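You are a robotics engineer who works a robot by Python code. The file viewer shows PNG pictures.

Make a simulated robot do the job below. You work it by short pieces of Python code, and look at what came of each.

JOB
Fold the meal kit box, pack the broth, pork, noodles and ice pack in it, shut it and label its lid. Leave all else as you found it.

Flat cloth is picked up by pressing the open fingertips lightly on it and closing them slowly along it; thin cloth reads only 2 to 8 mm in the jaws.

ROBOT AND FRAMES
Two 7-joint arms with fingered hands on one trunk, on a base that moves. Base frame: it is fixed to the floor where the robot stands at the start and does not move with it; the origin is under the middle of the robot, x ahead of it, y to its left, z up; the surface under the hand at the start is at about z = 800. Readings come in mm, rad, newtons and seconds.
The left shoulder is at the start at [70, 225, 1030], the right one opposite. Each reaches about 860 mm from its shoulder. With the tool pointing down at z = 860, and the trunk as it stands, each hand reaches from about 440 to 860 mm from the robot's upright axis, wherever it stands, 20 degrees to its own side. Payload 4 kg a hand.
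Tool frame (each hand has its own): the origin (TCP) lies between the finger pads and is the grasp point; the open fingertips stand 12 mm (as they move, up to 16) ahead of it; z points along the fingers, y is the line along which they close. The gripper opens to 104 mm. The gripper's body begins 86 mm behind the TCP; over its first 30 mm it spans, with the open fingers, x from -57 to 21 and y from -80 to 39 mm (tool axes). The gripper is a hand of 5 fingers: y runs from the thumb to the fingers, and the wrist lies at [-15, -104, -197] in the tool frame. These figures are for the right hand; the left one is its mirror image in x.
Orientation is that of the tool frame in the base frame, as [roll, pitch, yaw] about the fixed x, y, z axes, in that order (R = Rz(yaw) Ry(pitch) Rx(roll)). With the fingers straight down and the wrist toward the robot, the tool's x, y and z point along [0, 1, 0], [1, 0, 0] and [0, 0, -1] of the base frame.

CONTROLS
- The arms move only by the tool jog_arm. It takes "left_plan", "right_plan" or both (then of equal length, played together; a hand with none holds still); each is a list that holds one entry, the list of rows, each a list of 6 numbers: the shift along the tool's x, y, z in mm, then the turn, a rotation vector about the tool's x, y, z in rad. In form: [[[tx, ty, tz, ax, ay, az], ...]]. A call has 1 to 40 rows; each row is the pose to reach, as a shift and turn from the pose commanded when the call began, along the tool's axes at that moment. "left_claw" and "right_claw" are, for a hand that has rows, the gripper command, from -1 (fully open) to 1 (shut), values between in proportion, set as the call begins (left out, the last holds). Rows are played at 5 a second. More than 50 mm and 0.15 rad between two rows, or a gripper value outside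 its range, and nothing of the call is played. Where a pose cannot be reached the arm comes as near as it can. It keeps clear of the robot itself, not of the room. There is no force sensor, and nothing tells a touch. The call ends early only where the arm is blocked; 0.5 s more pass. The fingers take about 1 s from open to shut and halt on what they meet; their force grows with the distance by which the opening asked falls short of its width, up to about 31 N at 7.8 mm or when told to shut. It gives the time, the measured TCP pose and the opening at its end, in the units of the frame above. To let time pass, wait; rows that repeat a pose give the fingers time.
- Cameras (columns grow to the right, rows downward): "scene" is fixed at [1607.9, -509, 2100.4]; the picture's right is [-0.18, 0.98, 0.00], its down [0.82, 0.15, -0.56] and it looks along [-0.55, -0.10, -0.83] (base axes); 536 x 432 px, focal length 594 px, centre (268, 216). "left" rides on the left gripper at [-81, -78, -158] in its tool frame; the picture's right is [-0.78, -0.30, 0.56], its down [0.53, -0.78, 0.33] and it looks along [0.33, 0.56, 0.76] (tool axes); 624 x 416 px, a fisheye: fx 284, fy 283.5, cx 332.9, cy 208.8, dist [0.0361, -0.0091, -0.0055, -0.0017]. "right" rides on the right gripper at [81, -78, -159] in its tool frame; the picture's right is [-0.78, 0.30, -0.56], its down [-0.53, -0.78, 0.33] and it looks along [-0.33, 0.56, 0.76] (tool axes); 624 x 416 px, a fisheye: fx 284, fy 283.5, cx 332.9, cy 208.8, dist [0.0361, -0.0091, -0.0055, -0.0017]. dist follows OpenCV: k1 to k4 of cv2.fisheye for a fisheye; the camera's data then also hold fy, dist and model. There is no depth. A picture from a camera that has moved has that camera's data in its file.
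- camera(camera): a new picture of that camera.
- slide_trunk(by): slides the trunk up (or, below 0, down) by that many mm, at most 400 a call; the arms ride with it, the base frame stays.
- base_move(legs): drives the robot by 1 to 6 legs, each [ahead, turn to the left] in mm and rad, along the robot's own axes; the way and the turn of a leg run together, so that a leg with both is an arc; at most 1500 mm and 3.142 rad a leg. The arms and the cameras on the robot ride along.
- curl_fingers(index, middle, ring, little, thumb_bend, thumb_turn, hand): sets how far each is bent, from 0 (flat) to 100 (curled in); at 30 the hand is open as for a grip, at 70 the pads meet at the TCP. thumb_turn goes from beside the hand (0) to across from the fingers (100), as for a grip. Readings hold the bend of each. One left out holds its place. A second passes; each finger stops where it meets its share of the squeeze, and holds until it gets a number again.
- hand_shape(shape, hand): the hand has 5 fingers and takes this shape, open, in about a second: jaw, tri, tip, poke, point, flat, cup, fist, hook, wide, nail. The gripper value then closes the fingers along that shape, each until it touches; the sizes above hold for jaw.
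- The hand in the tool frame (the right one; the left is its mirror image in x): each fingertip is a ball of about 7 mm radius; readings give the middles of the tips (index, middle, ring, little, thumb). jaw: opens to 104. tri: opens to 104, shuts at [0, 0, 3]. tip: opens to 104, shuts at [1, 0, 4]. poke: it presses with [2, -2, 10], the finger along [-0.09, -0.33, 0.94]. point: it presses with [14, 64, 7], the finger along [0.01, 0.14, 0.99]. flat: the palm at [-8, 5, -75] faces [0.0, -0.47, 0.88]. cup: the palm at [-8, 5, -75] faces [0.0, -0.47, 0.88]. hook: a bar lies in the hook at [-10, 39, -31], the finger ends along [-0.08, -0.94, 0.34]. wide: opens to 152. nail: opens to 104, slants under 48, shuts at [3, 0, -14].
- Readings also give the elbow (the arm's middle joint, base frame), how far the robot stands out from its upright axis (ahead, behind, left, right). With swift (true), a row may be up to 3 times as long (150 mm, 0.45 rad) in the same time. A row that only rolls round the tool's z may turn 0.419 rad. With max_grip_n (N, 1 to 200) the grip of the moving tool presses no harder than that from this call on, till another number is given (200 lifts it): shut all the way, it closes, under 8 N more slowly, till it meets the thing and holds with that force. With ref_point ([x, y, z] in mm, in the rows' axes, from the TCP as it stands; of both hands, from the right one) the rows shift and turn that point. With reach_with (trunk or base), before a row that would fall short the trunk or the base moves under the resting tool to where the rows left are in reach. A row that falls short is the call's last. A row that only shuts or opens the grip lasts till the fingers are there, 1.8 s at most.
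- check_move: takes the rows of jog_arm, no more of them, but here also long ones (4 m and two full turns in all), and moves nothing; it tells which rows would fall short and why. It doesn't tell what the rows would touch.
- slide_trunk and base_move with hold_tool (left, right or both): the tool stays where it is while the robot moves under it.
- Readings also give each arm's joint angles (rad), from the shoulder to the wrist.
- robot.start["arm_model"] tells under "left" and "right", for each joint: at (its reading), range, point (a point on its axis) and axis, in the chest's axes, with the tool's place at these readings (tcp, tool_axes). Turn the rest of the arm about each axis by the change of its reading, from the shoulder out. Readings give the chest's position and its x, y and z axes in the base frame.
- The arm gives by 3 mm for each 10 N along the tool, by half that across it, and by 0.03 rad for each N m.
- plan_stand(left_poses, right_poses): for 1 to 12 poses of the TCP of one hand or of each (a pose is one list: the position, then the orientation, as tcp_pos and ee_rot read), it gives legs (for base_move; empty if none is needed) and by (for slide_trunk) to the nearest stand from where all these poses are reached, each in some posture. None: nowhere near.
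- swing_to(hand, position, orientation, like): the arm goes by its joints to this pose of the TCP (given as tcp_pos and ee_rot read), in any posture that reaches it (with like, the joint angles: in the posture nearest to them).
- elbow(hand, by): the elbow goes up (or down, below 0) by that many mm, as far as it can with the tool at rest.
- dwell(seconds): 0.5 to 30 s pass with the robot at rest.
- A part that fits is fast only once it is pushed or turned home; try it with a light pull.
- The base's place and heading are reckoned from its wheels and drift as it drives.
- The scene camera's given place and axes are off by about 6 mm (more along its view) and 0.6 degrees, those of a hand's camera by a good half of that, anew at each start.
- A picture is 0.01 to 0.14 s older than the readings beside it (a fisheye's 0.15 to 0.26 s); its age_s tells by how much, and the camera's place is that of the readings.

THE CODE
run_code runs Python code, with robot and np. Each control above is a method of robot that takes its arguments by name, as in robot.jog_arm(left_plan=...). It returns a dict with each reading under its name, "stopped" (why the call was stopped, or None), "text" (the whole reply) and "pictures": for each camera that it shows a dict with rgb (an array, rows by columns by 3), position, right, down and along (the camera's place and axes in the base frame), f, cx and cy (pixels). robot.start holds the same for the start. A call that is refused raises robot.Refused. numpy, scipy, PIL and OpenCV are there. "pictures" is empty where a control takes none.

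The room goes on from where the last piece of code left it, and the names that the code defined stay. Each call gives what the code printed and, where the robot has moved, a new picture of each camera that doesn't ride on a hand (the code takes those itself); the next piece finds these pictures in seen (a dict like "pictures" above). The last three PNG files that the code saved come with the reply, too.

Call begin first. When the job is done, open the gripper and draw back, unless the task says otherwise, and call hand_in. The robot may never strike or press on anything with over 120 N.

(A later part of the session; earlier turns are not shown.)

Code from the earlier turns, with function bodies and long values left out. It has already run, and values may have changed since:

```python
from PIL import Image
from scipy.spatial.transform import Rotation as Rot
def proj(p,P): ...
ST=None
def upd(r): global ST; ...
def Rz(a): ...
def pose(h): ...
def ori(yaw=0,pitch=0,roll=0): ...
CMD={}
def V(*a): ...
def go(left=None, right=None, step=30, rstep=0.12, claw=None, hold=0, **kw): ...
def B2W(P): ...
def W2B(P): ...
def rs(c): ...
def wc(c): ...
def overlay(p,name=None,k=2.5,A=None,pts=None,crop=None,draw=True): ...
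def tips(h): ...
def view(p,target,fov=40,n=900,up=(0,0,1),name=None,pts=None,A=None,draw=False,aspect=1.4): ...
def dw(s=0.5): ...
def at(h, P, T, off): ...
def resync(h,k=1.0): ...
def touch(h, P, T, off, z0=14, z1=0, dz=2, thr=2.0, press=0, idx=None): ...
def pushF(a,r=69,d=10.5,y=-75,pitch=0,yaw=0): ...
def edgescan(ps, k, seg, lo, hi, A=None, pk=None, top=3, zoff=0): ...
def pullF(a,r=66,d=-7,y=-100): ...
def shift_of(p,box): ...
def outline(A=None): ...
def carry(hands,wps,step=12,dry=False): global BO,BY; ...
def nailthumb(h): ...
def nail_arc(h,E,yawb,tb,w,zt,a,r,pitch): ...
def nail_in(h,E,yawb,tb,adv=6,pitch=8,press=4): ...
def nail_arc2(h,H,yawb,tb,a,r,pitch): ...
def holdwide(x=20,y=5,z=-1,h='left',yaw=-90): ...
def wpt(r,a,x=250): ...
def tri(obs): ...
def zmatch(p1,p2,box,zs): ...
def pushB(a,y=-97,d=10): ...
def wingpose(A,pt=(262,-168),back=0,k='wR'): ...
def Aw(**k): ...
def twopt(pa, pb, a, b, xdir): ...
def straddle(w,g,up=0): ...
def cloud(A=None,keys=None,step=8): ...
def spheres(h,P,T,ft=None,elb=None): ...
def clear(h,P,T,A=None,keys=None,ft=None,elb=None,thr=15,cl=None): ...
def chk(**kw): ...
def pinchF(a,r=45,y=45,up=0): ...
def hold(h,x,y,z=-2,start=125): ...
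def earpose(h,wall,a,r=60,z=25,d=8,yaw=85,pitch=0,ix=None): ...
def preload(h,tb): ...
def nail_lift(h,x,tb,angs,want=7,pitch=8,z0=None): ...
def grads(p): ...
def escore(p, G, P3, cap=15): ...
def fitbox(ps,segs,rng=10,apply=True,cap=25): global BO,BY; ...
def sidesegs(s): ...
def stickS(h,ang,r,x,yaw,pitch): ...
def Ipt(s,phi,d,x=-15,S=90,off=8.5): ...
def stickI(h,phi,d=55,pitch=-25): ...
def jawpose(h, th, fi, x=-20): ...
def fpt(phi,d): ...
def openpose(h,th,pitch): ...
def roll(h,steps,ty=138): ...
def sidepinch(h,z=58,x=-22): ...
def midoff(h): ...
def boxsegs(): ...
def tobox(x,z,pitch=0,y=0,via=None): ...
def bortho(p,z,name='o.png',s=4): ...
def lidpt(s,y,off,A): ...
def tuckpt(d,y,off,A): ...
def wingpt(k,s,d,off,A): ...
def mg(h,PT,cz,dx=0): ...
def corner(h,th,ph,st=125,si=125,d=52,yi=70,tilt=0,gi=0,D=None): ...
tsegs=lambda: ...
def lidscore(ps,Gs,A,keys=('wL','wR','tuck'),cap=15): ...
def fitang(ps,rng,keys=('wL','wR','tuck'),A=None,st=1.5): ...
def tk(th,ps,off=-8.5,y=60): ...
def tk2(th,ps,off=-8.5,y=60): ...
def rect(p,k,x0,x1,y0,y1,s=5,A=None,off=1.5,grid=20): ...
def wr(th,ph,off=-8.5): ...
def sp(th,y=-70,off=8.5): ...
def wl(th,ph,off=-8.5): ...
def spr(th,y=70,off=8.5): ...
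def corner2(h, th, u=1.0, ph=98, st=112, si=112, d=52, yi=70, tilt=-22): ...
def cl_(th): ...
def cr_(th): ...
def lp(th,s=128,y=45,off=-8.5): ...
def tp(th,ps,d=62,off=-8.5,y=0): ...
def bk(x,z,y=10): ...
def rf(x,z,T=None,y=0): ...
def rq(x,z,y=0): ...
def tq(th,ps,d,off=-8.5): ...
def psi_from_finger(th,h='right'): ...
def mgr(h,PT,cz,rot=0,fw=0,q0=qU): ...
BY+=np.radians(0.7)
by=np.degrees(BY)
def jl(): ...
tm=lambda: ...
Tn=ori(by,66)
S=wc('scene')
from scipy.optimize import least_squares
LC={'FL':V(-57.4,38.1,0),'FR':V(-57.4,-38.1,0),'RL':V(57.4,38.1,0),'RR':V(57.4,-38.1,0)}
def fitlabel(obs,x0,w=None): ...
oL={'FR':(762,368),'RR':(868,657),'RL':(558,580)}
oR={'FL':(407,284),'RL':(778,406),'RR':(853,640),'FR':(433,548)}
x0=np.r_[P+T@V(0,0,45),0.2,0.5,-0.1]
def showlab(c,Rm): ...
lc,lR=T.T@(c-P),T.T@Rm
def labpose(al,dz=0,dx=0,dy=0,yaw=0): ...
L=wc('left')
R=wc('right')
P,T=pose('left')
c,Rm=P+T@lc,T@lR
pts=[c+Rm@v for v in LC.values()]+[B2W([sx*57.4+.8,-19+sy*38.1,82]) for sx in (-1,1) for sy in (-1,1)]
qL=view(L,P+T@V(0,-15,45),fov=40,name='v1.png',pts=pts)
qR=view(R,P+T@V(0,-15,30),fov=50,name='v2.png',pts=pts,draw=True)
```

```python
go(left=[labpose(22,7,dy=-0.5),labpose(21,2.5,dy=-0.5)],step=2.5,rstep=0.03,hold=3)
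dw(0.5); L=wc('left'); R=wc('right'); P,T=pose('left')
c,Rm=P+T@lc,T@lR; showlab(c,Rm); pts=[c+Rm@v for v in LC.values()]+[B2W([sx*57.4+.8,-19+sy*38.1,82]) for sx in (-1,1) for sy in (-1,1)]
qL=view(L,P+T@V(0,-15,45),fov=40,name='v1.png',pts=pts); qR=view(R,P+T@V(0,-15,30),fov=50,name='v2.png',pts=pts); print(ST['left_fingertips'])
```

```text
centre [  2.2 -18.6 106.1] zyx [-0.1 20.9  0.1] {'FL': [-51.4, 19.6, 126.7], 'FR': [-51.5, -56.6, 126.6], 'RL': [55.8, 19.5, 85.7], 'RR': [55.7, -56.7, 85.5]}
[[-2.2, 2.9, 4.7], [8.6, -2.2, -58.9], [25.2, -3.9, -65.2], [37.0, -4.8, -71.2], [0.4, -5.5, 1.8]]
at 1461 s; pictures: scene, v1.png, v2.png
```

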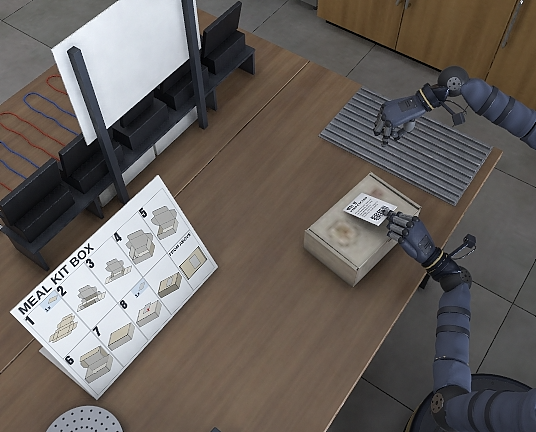

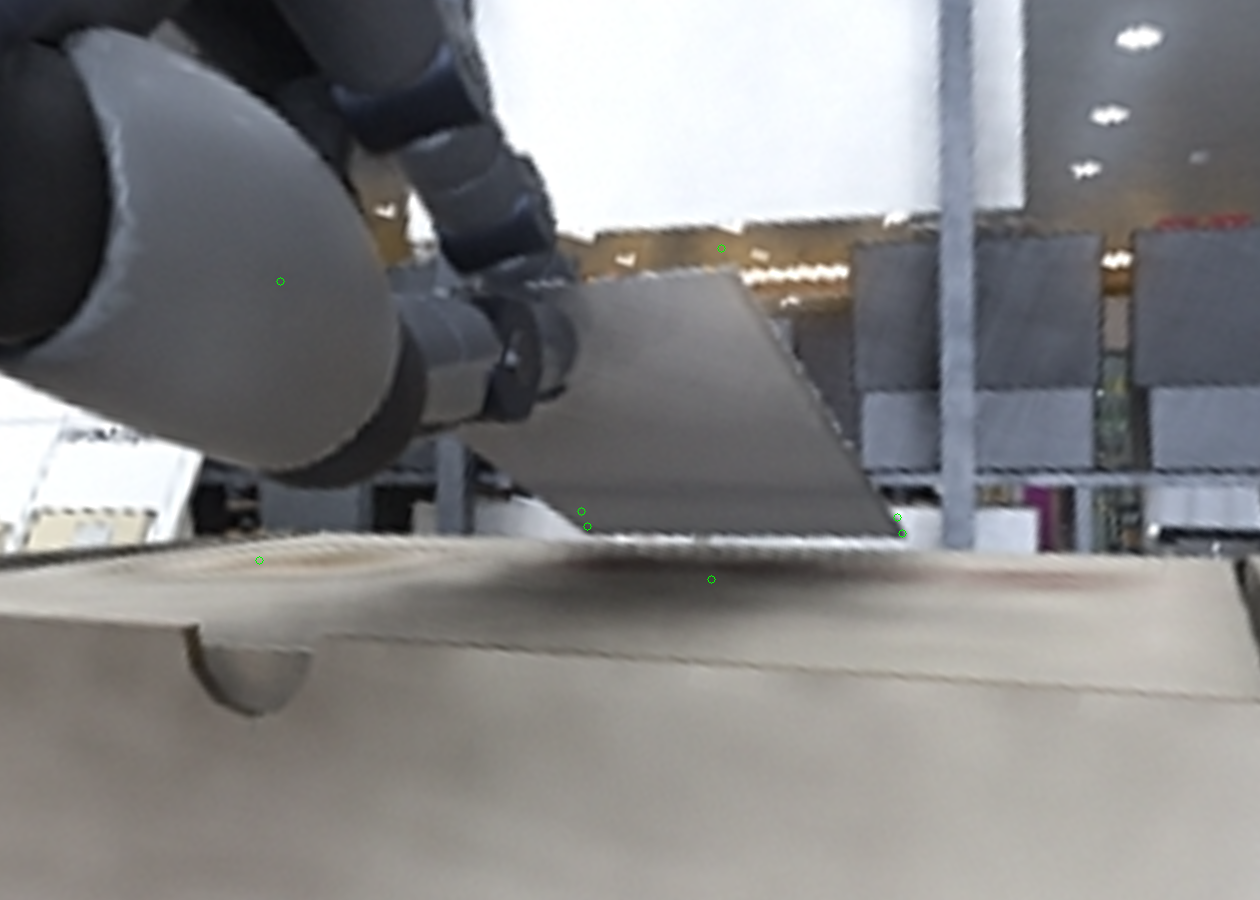

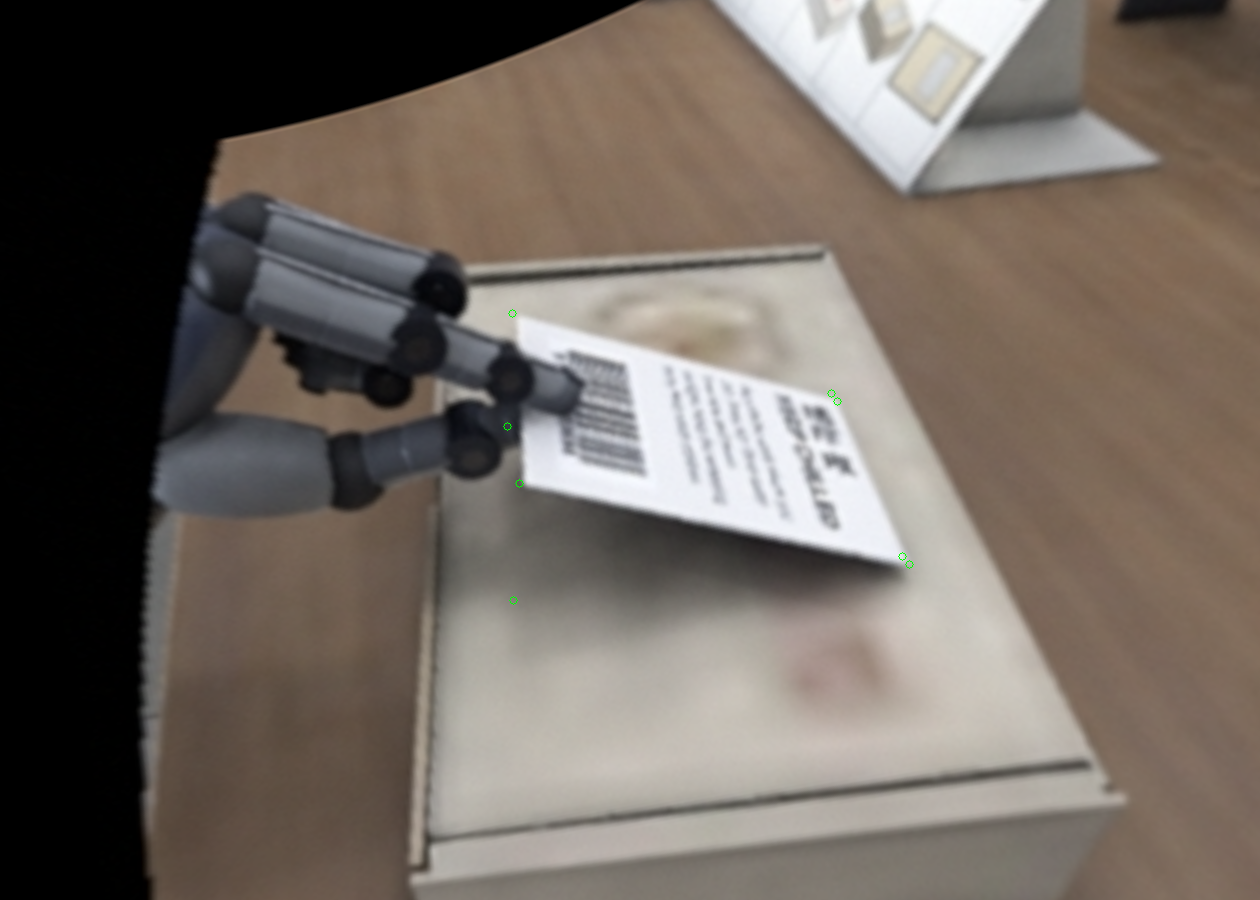

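```python
P,T=CMD['left']; go(left=(P+V(0,0,-4.5),T),step=1.5,hold=3)
dw(0.5); L=wc('left'); R=wc('right'); P,T=pose('left')
c,Rm=P+T@lc,T@lR; showlab(c,Rm)
qL=view(L,P+T@V(0,-15,45),fov=40,name='v1.png'); bortho(R,82,'o.png',s=3.5)
```

```text
centre [  3.4 -18.4 100. ] zyx [-0.1 20.9  0.1] {'FL': [-50.1, 19.7, 120.6], 'FR': [-50.3, -56.5, 120.5], 'RL': [57.1, 19.6, 79.6], 'RR': [56.9, -56.6, 79.4]}
at 1462 s; pictures: scene, v1.png, o.png
```

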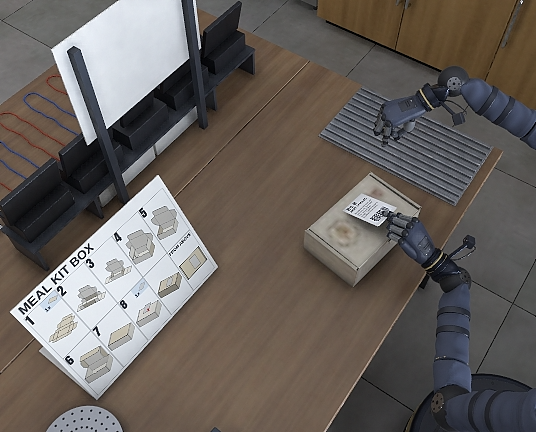

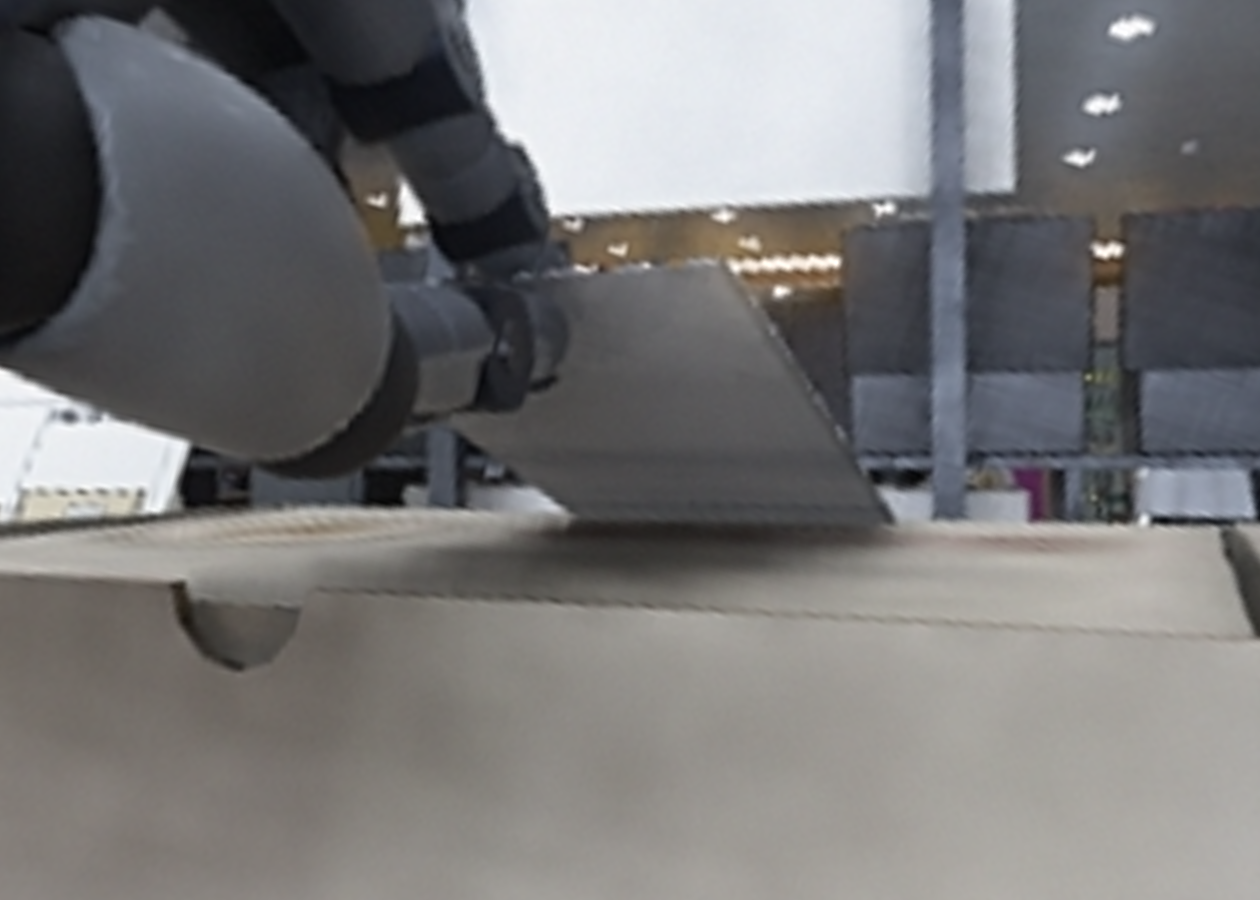

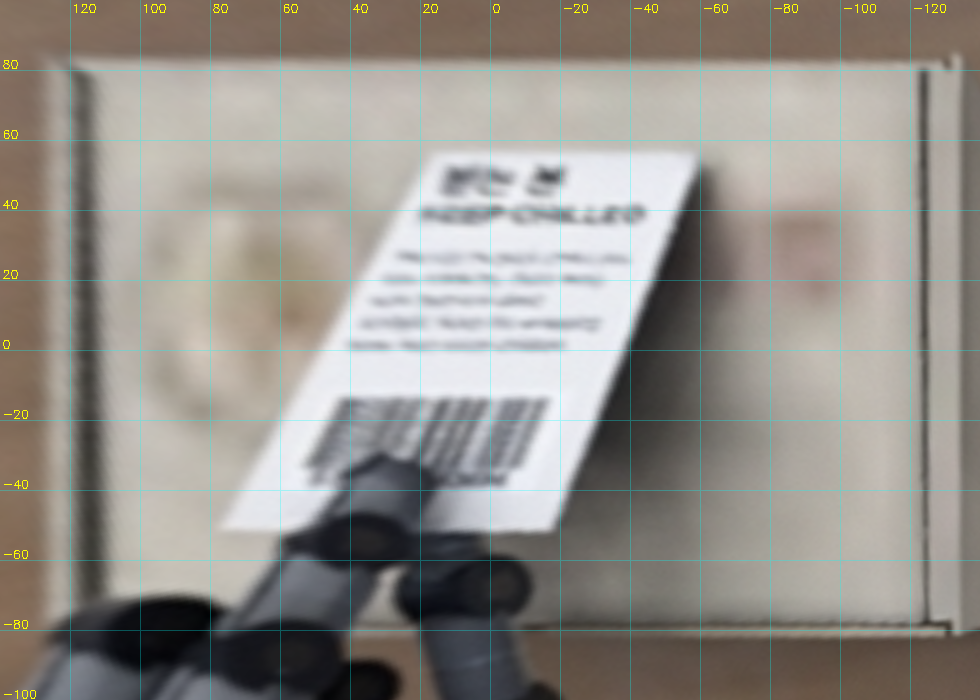

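```python
P,T=CMD['left']; go(left=(P,T),claw={'left':0.78},hold=5)
dw(0.5); L=wc('left'); R=wc('right'); P,T=pose('left'); print(ST['left_grip_width'],ST['left_fingertips'],W2B(tips('left'))[[0,4]].round(1))
qL=view(L,P+T@V(0,-15,45),fov=40,name='v1.png'); bortho(R,82,'o.png',s=3.5)
```

```text
12.9 [[0.0, 12.7, 4.2], [8.6, -4.1, -46.9], [25.2, -7.8, -56.5], [36.5, -8.2, -61.3], [-0.3, -13.3, 2.5]] [[-37.2 -15.9 129.2]
 [-44.5 -20.8 104.6]]
at 1465 s; pictures: scene, v1.png, o.png
```

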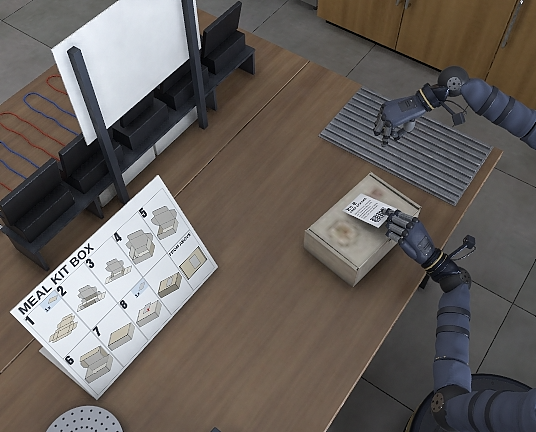

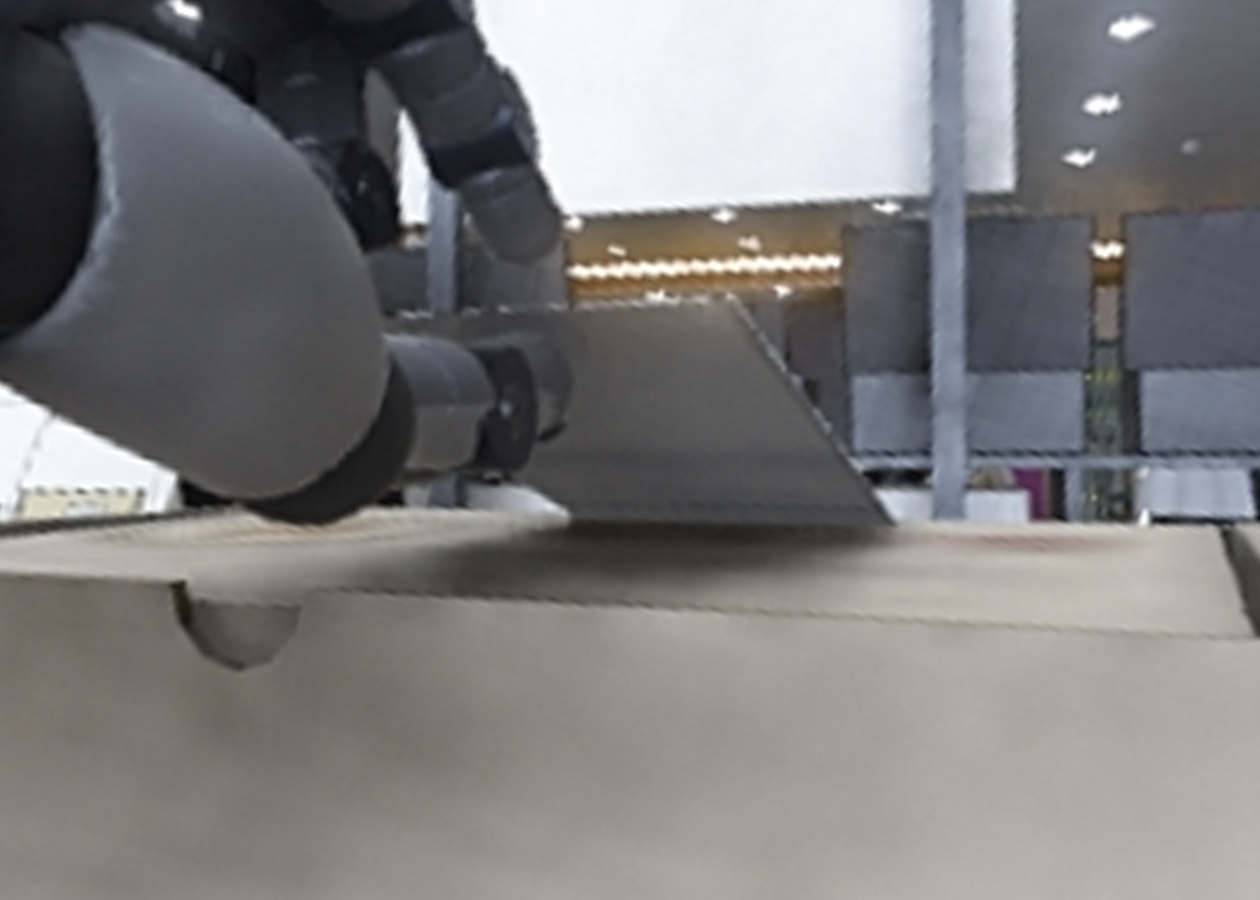

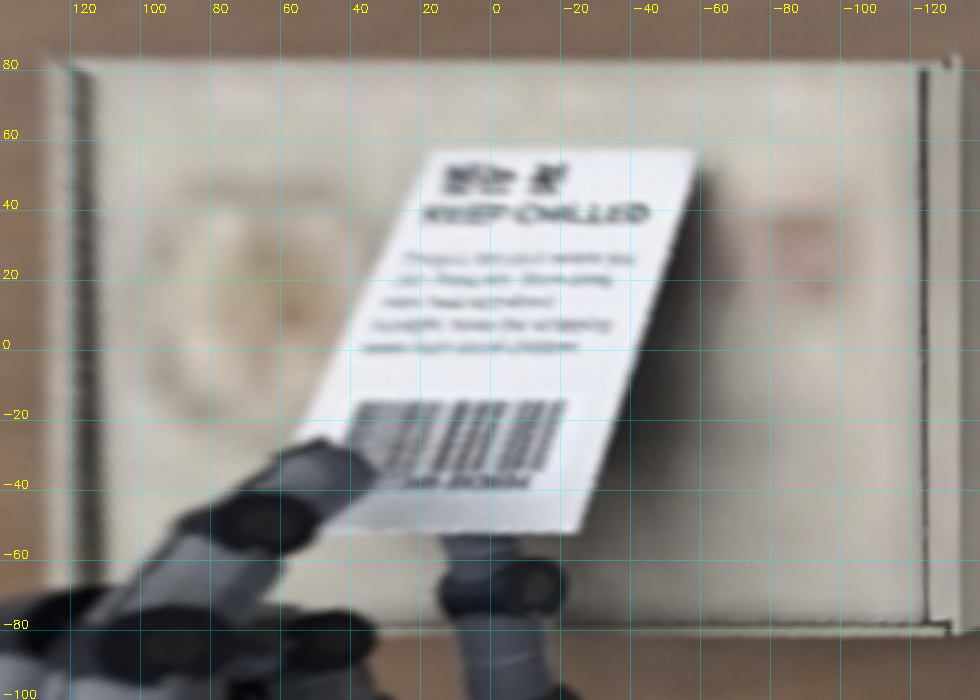

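```python
ex=Rz(BY)@V(1,0,0); ey=Rz(BY)@V(0,1,0)
P,T=CMD['left']; go(left=(P-ex*45,T),step=46,hold=3)
dw(1.0); L=wc('left'); R=wc('right')
qL=view(L,B2W([0,-19,85]),fov=40,name='v1.png'); bortho(R,81,'o.png',s=3.5)
```

```text
at 1467 s; pictures: scene, v1.png, o.png
```

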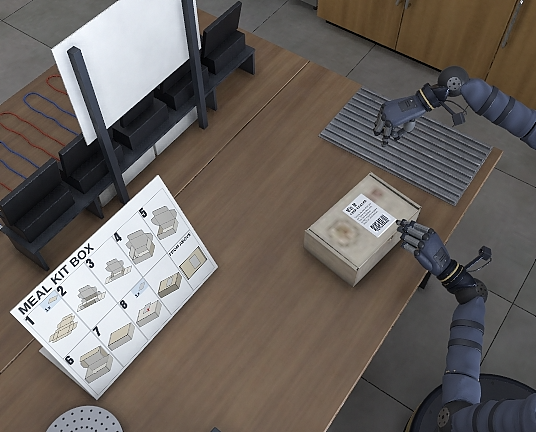

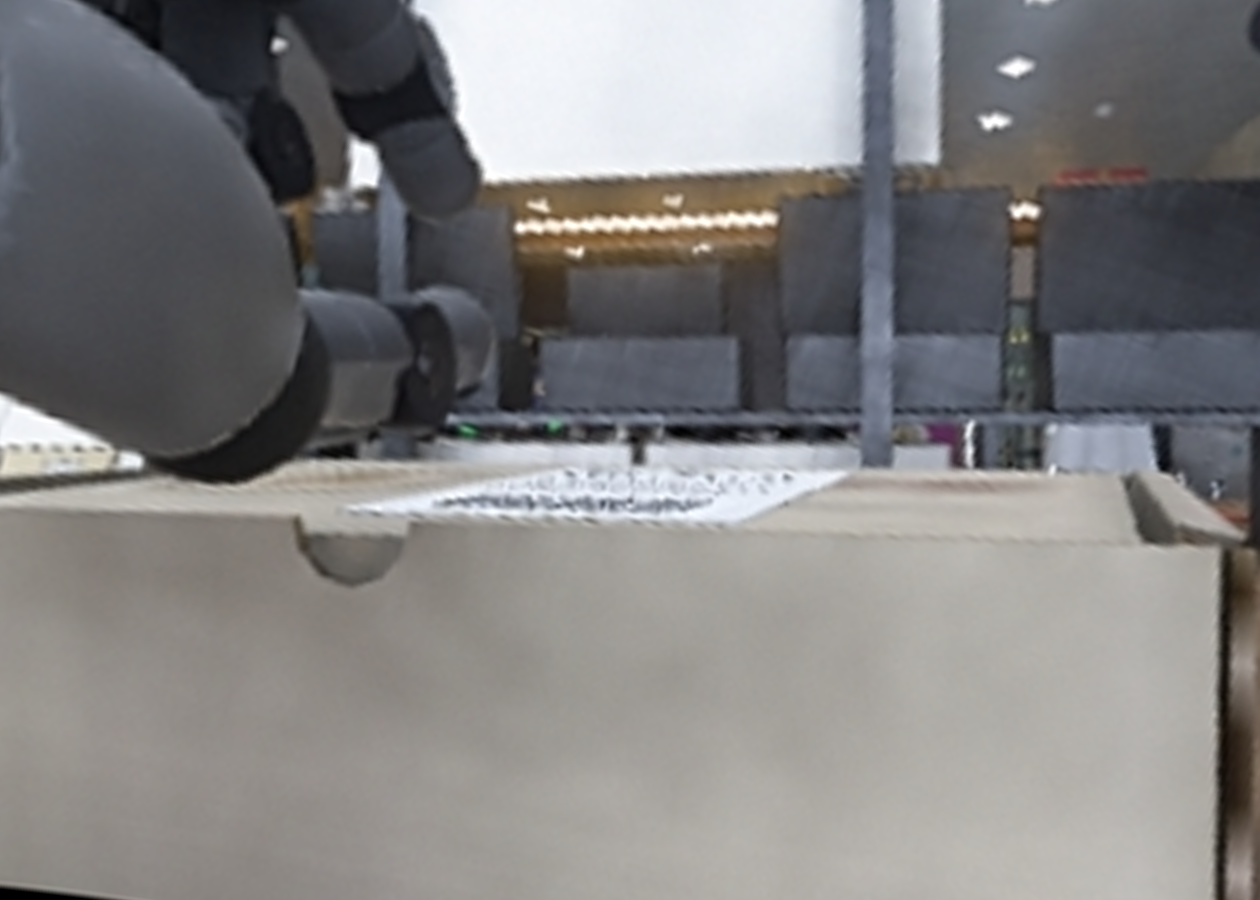

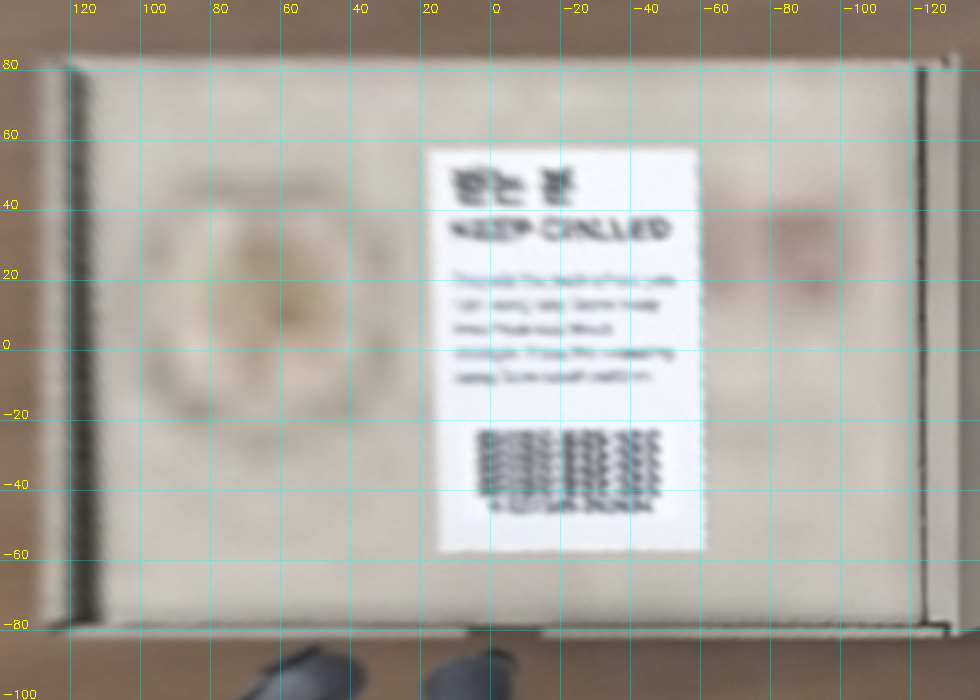

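```python
P,T=CMD['left']; go(left=(P-ex*45+ey*30+V(0,0,10),T),step=15,max_grip_n=200)
Tr=ori(30+by,19); pk=np.array(ST['right_fingertips'][0])
def rp(x,y,z): return at('right',B2W([x,y,z]),Tr,pk)
go(right=[rp(20,-120,150),rp(0,-20,110),rp(0,-20,97)],step=18,hold=2); resync('right',0.9)
for z in (92,89,87,85,83,81,79):
    go(right=rp(0,-20,z),step=2,hold=2); t=W2B(tips('right'))[0]; lag=(pose('right')[0]-CMD['right'][0])[2]
    print(z,t.round(1),round(lag,1),ST['right_bend'][0])
    if lag>3.5 or t[2]-z>5: break
dw(1.0); L=wc('left'); qL=view(L,B2W([0,-19,85]),fov=40,name='v1.png')
```

```text
left err [-1.6  3.3 -0.8] 0.004
92 [  1.2 -20.1  92.2] 0.2 71.0
89 [  1.1 -19.7  90. ] 1.0 71.0
87 [  1.2 -19.7  88.6] 1.6 71.0
85 [  1.5 -20.3  85.4] 0.4 71.0
83 [  0.6 -21.7  85.7] 1.8 71.0
81 [  0.  -22.   84.4] 2.5 71.0
right err [-0.3 -0.4  3.4] 0.007
79 [  0.3 -22.   82.5] 3.4 71.0
at 1478 s; pictures: scene, v1.png
```

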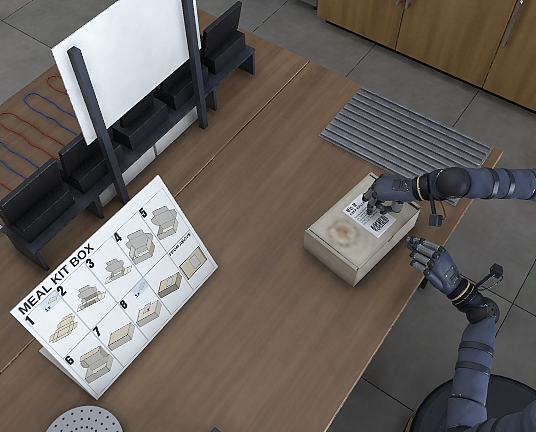

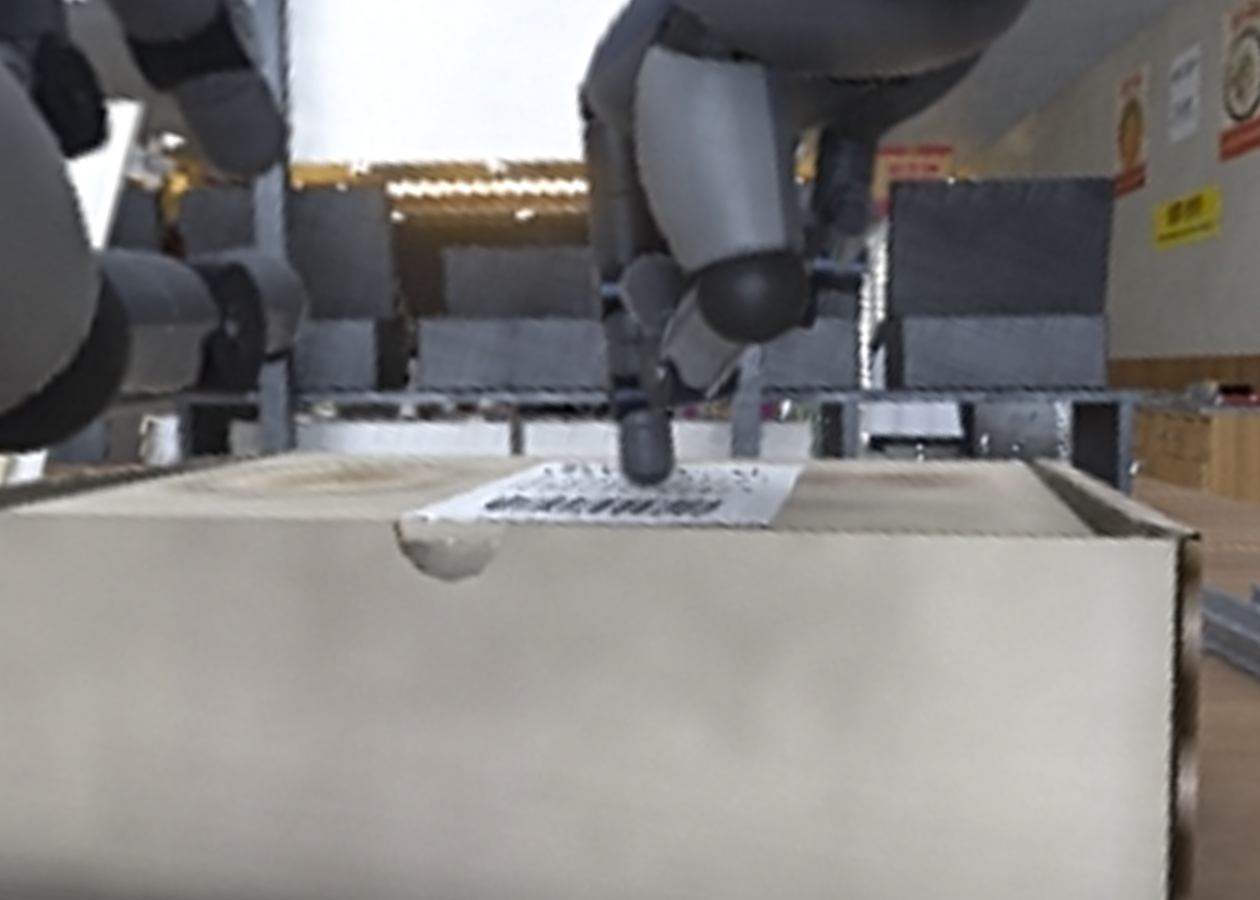

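```python
go(right=rp(0,-20,100),step=5,hold=1); dw(1.0)
L=wc('left'); view(L,B2W([0,-19,85]),fov=40,name='v1.png')
def press(x,y,zmin,lagmax=3.0):
    go(right=rp(x,y,98),step=15,hold=2); resync('right',0.9)
    for z in np.arange(88,zmin-.1,-2):
        go(right=rp(x,y,z),step=5,hold=1); t=W2B(tips('right'))[0]; lag=(pose('right')[0]-CMD['right'][0])[2]
        if lag>lagmax or t[2]-z>5: break
    dw(0.7); print((x,y),z,t.round(1),round(lag,1),ST['right_bend'][0])
    go(right=rp(x,y,99),step=7)
for x,y in ((42,4),(42,-44),(20,-20)): press(x,y,80)
L=wc('left'); view(L,B2W([0,-19,85]),fov=40,name='v2.png')
```

```text
right err [ 2.8 -0.2 -2.1] 0.003
right err [1.9 1.7 3.9] 0.006
(42, 4) 80.0 [42.2  5.  84.2] 3.9 71.0
right err [ 1.9 -2.2  4.1] 0.009
(42, -44) 80.0 [ 45.8 -46.   85.4] 4.1 73.0
(20, -20) 80.0 [ 20.5 -21.7  82.5] 2.2 71.0
at 1499 s; pictures: scene, v1.png, v2.png
```

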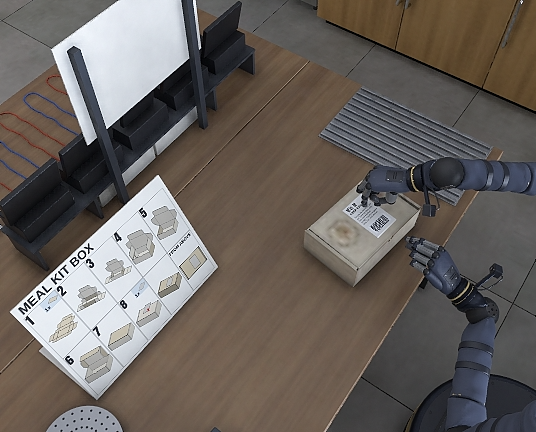

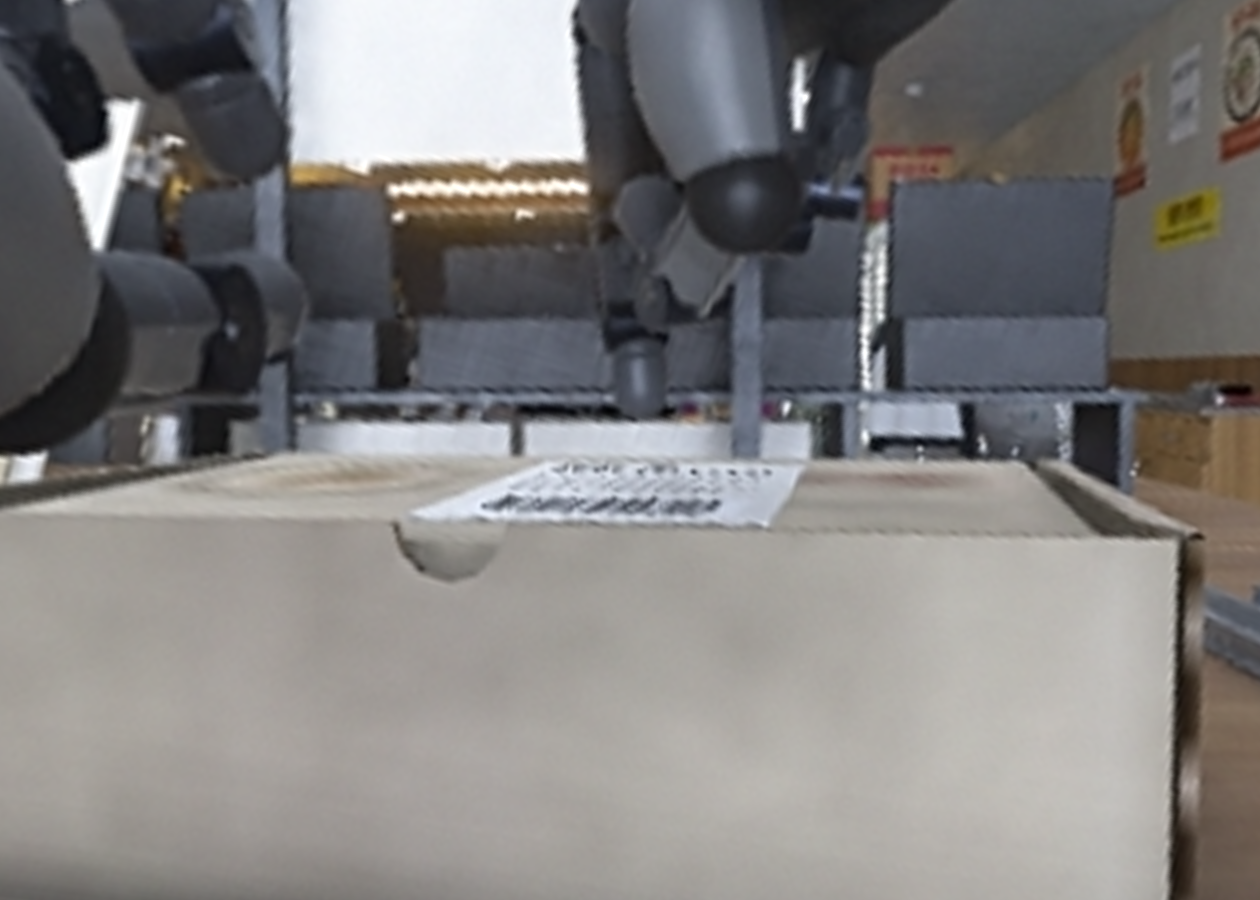

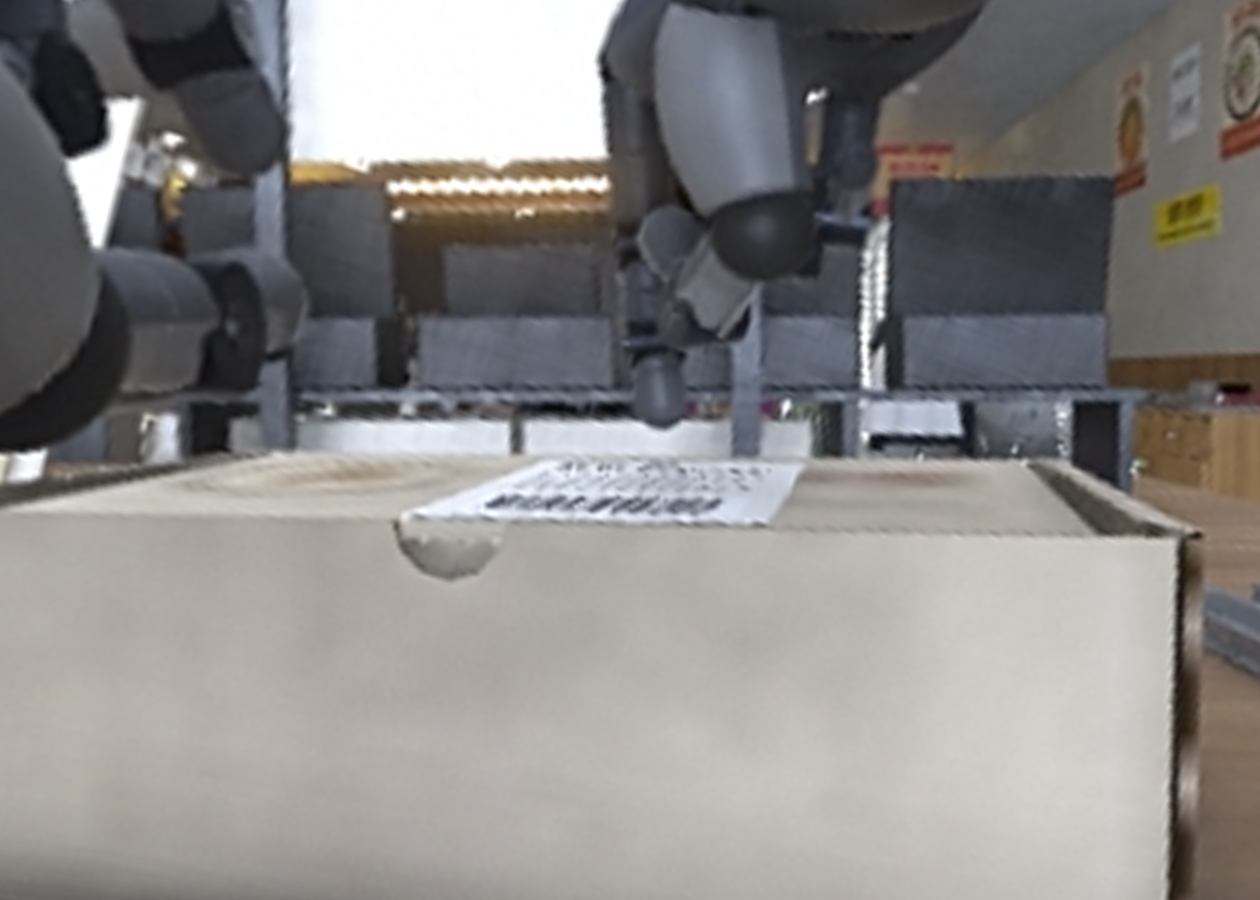

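```python
for x,y in ((-22,-20),(-42,4),(-42,-44)): press(x,y,76,2.5)
def look(name):
    go(right=[rp(0,-60,130),(V(560,-230,1000),ori(30,8))],step=25,hold=1); dw(0.5); R=wc('right'); bortho(R,78.5,name,s=3.5); return R
Ra=look('o1.png')
go(right=[rp(20,-80,130),rp(20,-20,98)],step=20,hold=2); resync('right',0.9)
go(right=rp(20,-20,82),step=3,hold=2); print(W2B(tips('right'))[0].round(1),(pose('right')[0]-CMD['right'][0]).round(1))
La=wc('left')
go(right=rp(20,-14,82),step=1.5,hold=2); print(W2B(tips('right'))[0].round(1),(pose('right')[0]-CMD['right'][0]).round(1))
Lb=wc('left')
go(right=rp(20,-14,100),step=6)
Rb=look('o2.png')
a=view(La,B2W([0,-19,85]),fov=22,n=450,aspect=2.6)['rgb']; b=view(Lb,B2W([0,-19,85]),fov=22,n=450,aspect=2.6)['rgb']; Image.fromarray(np.vstack([a,b])).save('v1.png')
```

```text
right err [-1.5 -0.6  3.4] 0.008
(-22, -20) 78.0 [-22.3 -21.8  82. ] 3.4 71.0
right err [ 0.3 -0.5  4.5] 0.013
(-42, 4) 78.0 [-40.1   2.6  83.7] 4.5 71.0
right err [-0.6  2.1  2.2] 0.003
right err [-0.4  2.5  3.7] 0.004
(-42, -44) 78.0 [-42.1 -42.8  82.6] 3.7 71.0
right err [2.2 1.5 2.7] 0.003
[ 22.5 -22.5  84.3] [ 0.9 -2.2  1.1]
right err [ 1.6 -1.8  2.3] 0.008
[ 21.8 -16.6  84.7] [ 1.6 -1.8  2.3]
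right err [ 2.9 -0.8 -0.3] 0.009
at 1531 s; pictures: scene, o1.png, o2.png, v1.png
```

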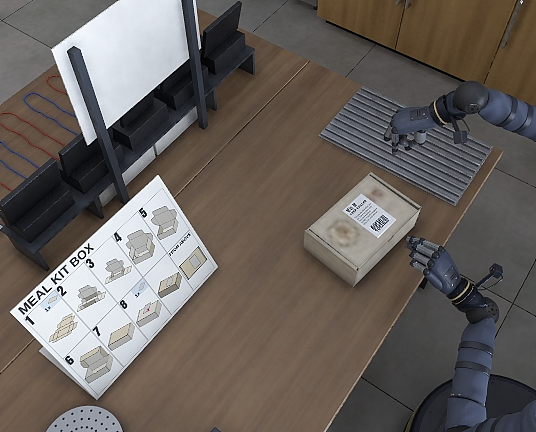

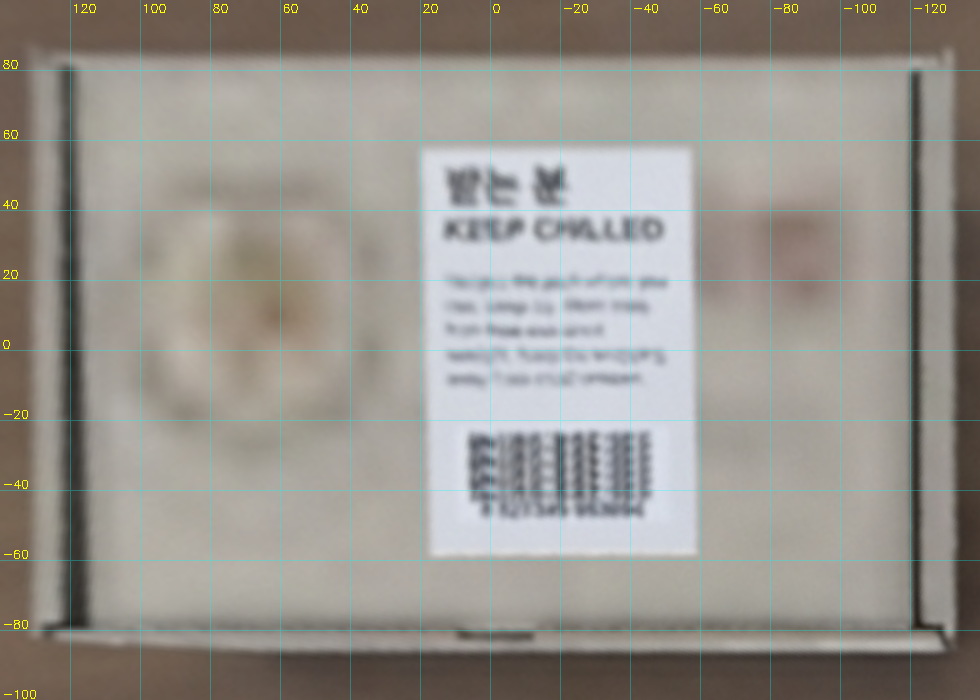

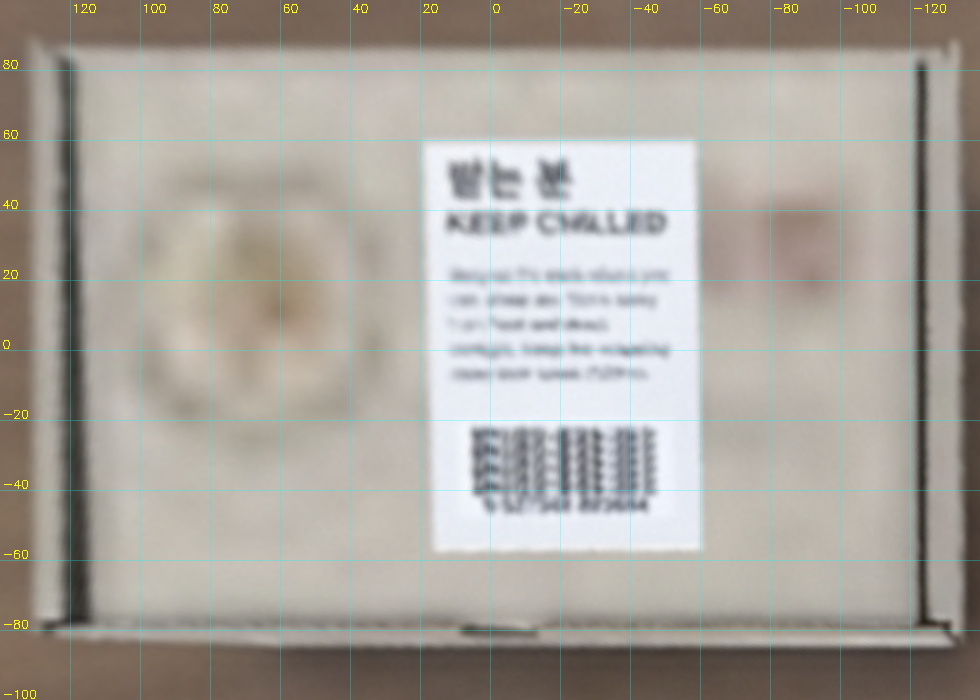

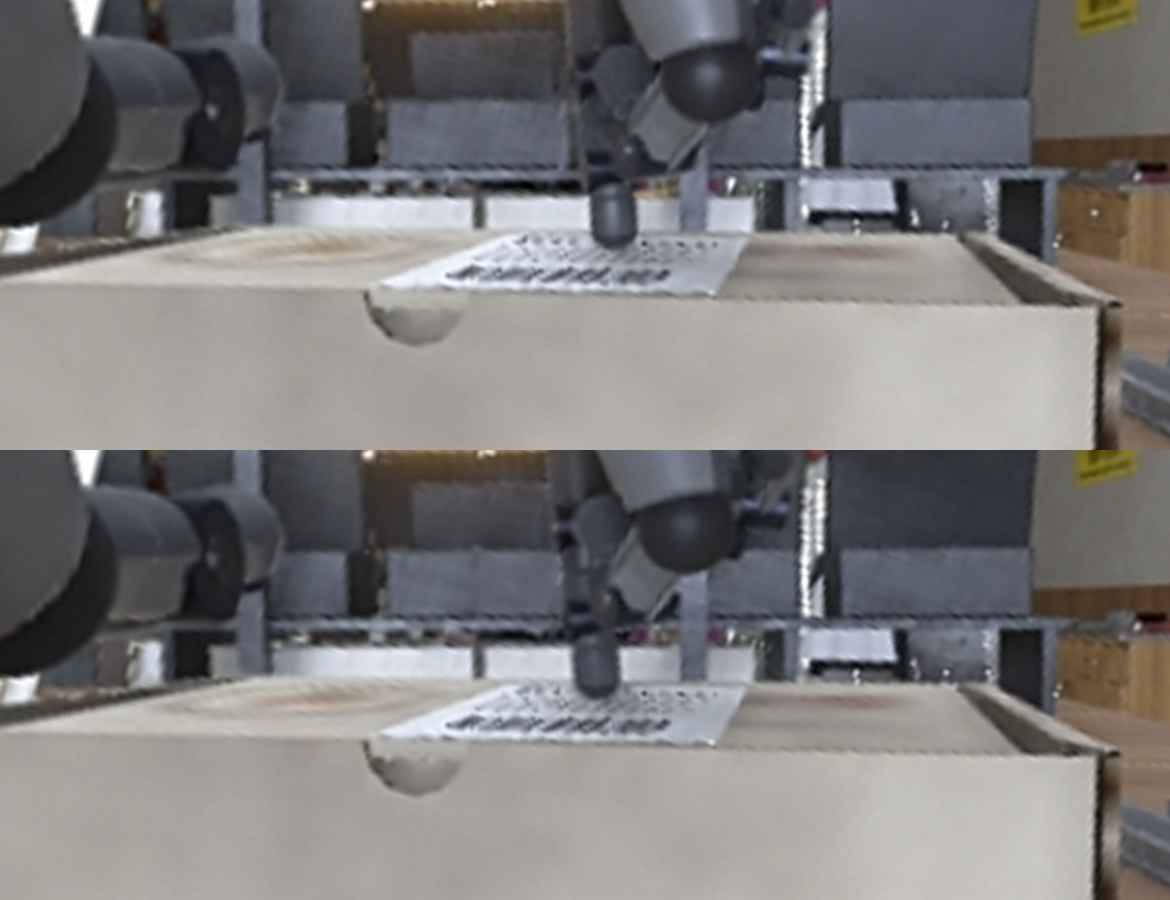

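```python
P,T=CMD['left']
go(left=[(P+V(0,40,70),ori(-10,60)),(V(480,150,1010),ori(-20,40))],step=20); jl()
upd(robot.elbow(hand='left',by=120)); jl()
go(left=(V(560,130,940),ori(-65,25)),right=(V(600,-300,940),ori(55,25)),step=20,hold=1); jl(); dw(0.5)
L=wc('left'); R=wc('right')
qL=view(L,B2W([0,0,65]),fov=52,name='v1.png'); qR=view(R,B2W([0,-20,65]),fov=52,name='v2.png')
```

```text
[0.58, 0.96, -0.74, 2.3, 0.17, -0.86, 0.96] [ 123.  487. 1014.]
[1.32, 1.13, -1.62, 2.3, -0.08, -0.83, 1.54] [ 156.  513. 1140.]
[1.81, 0.7, -2.32, 1.42, 0.28, 0.5, 1.31] [ 258.  426. 1230.]
at 1540 s; pictures: scene, v1.png, v2.png
```

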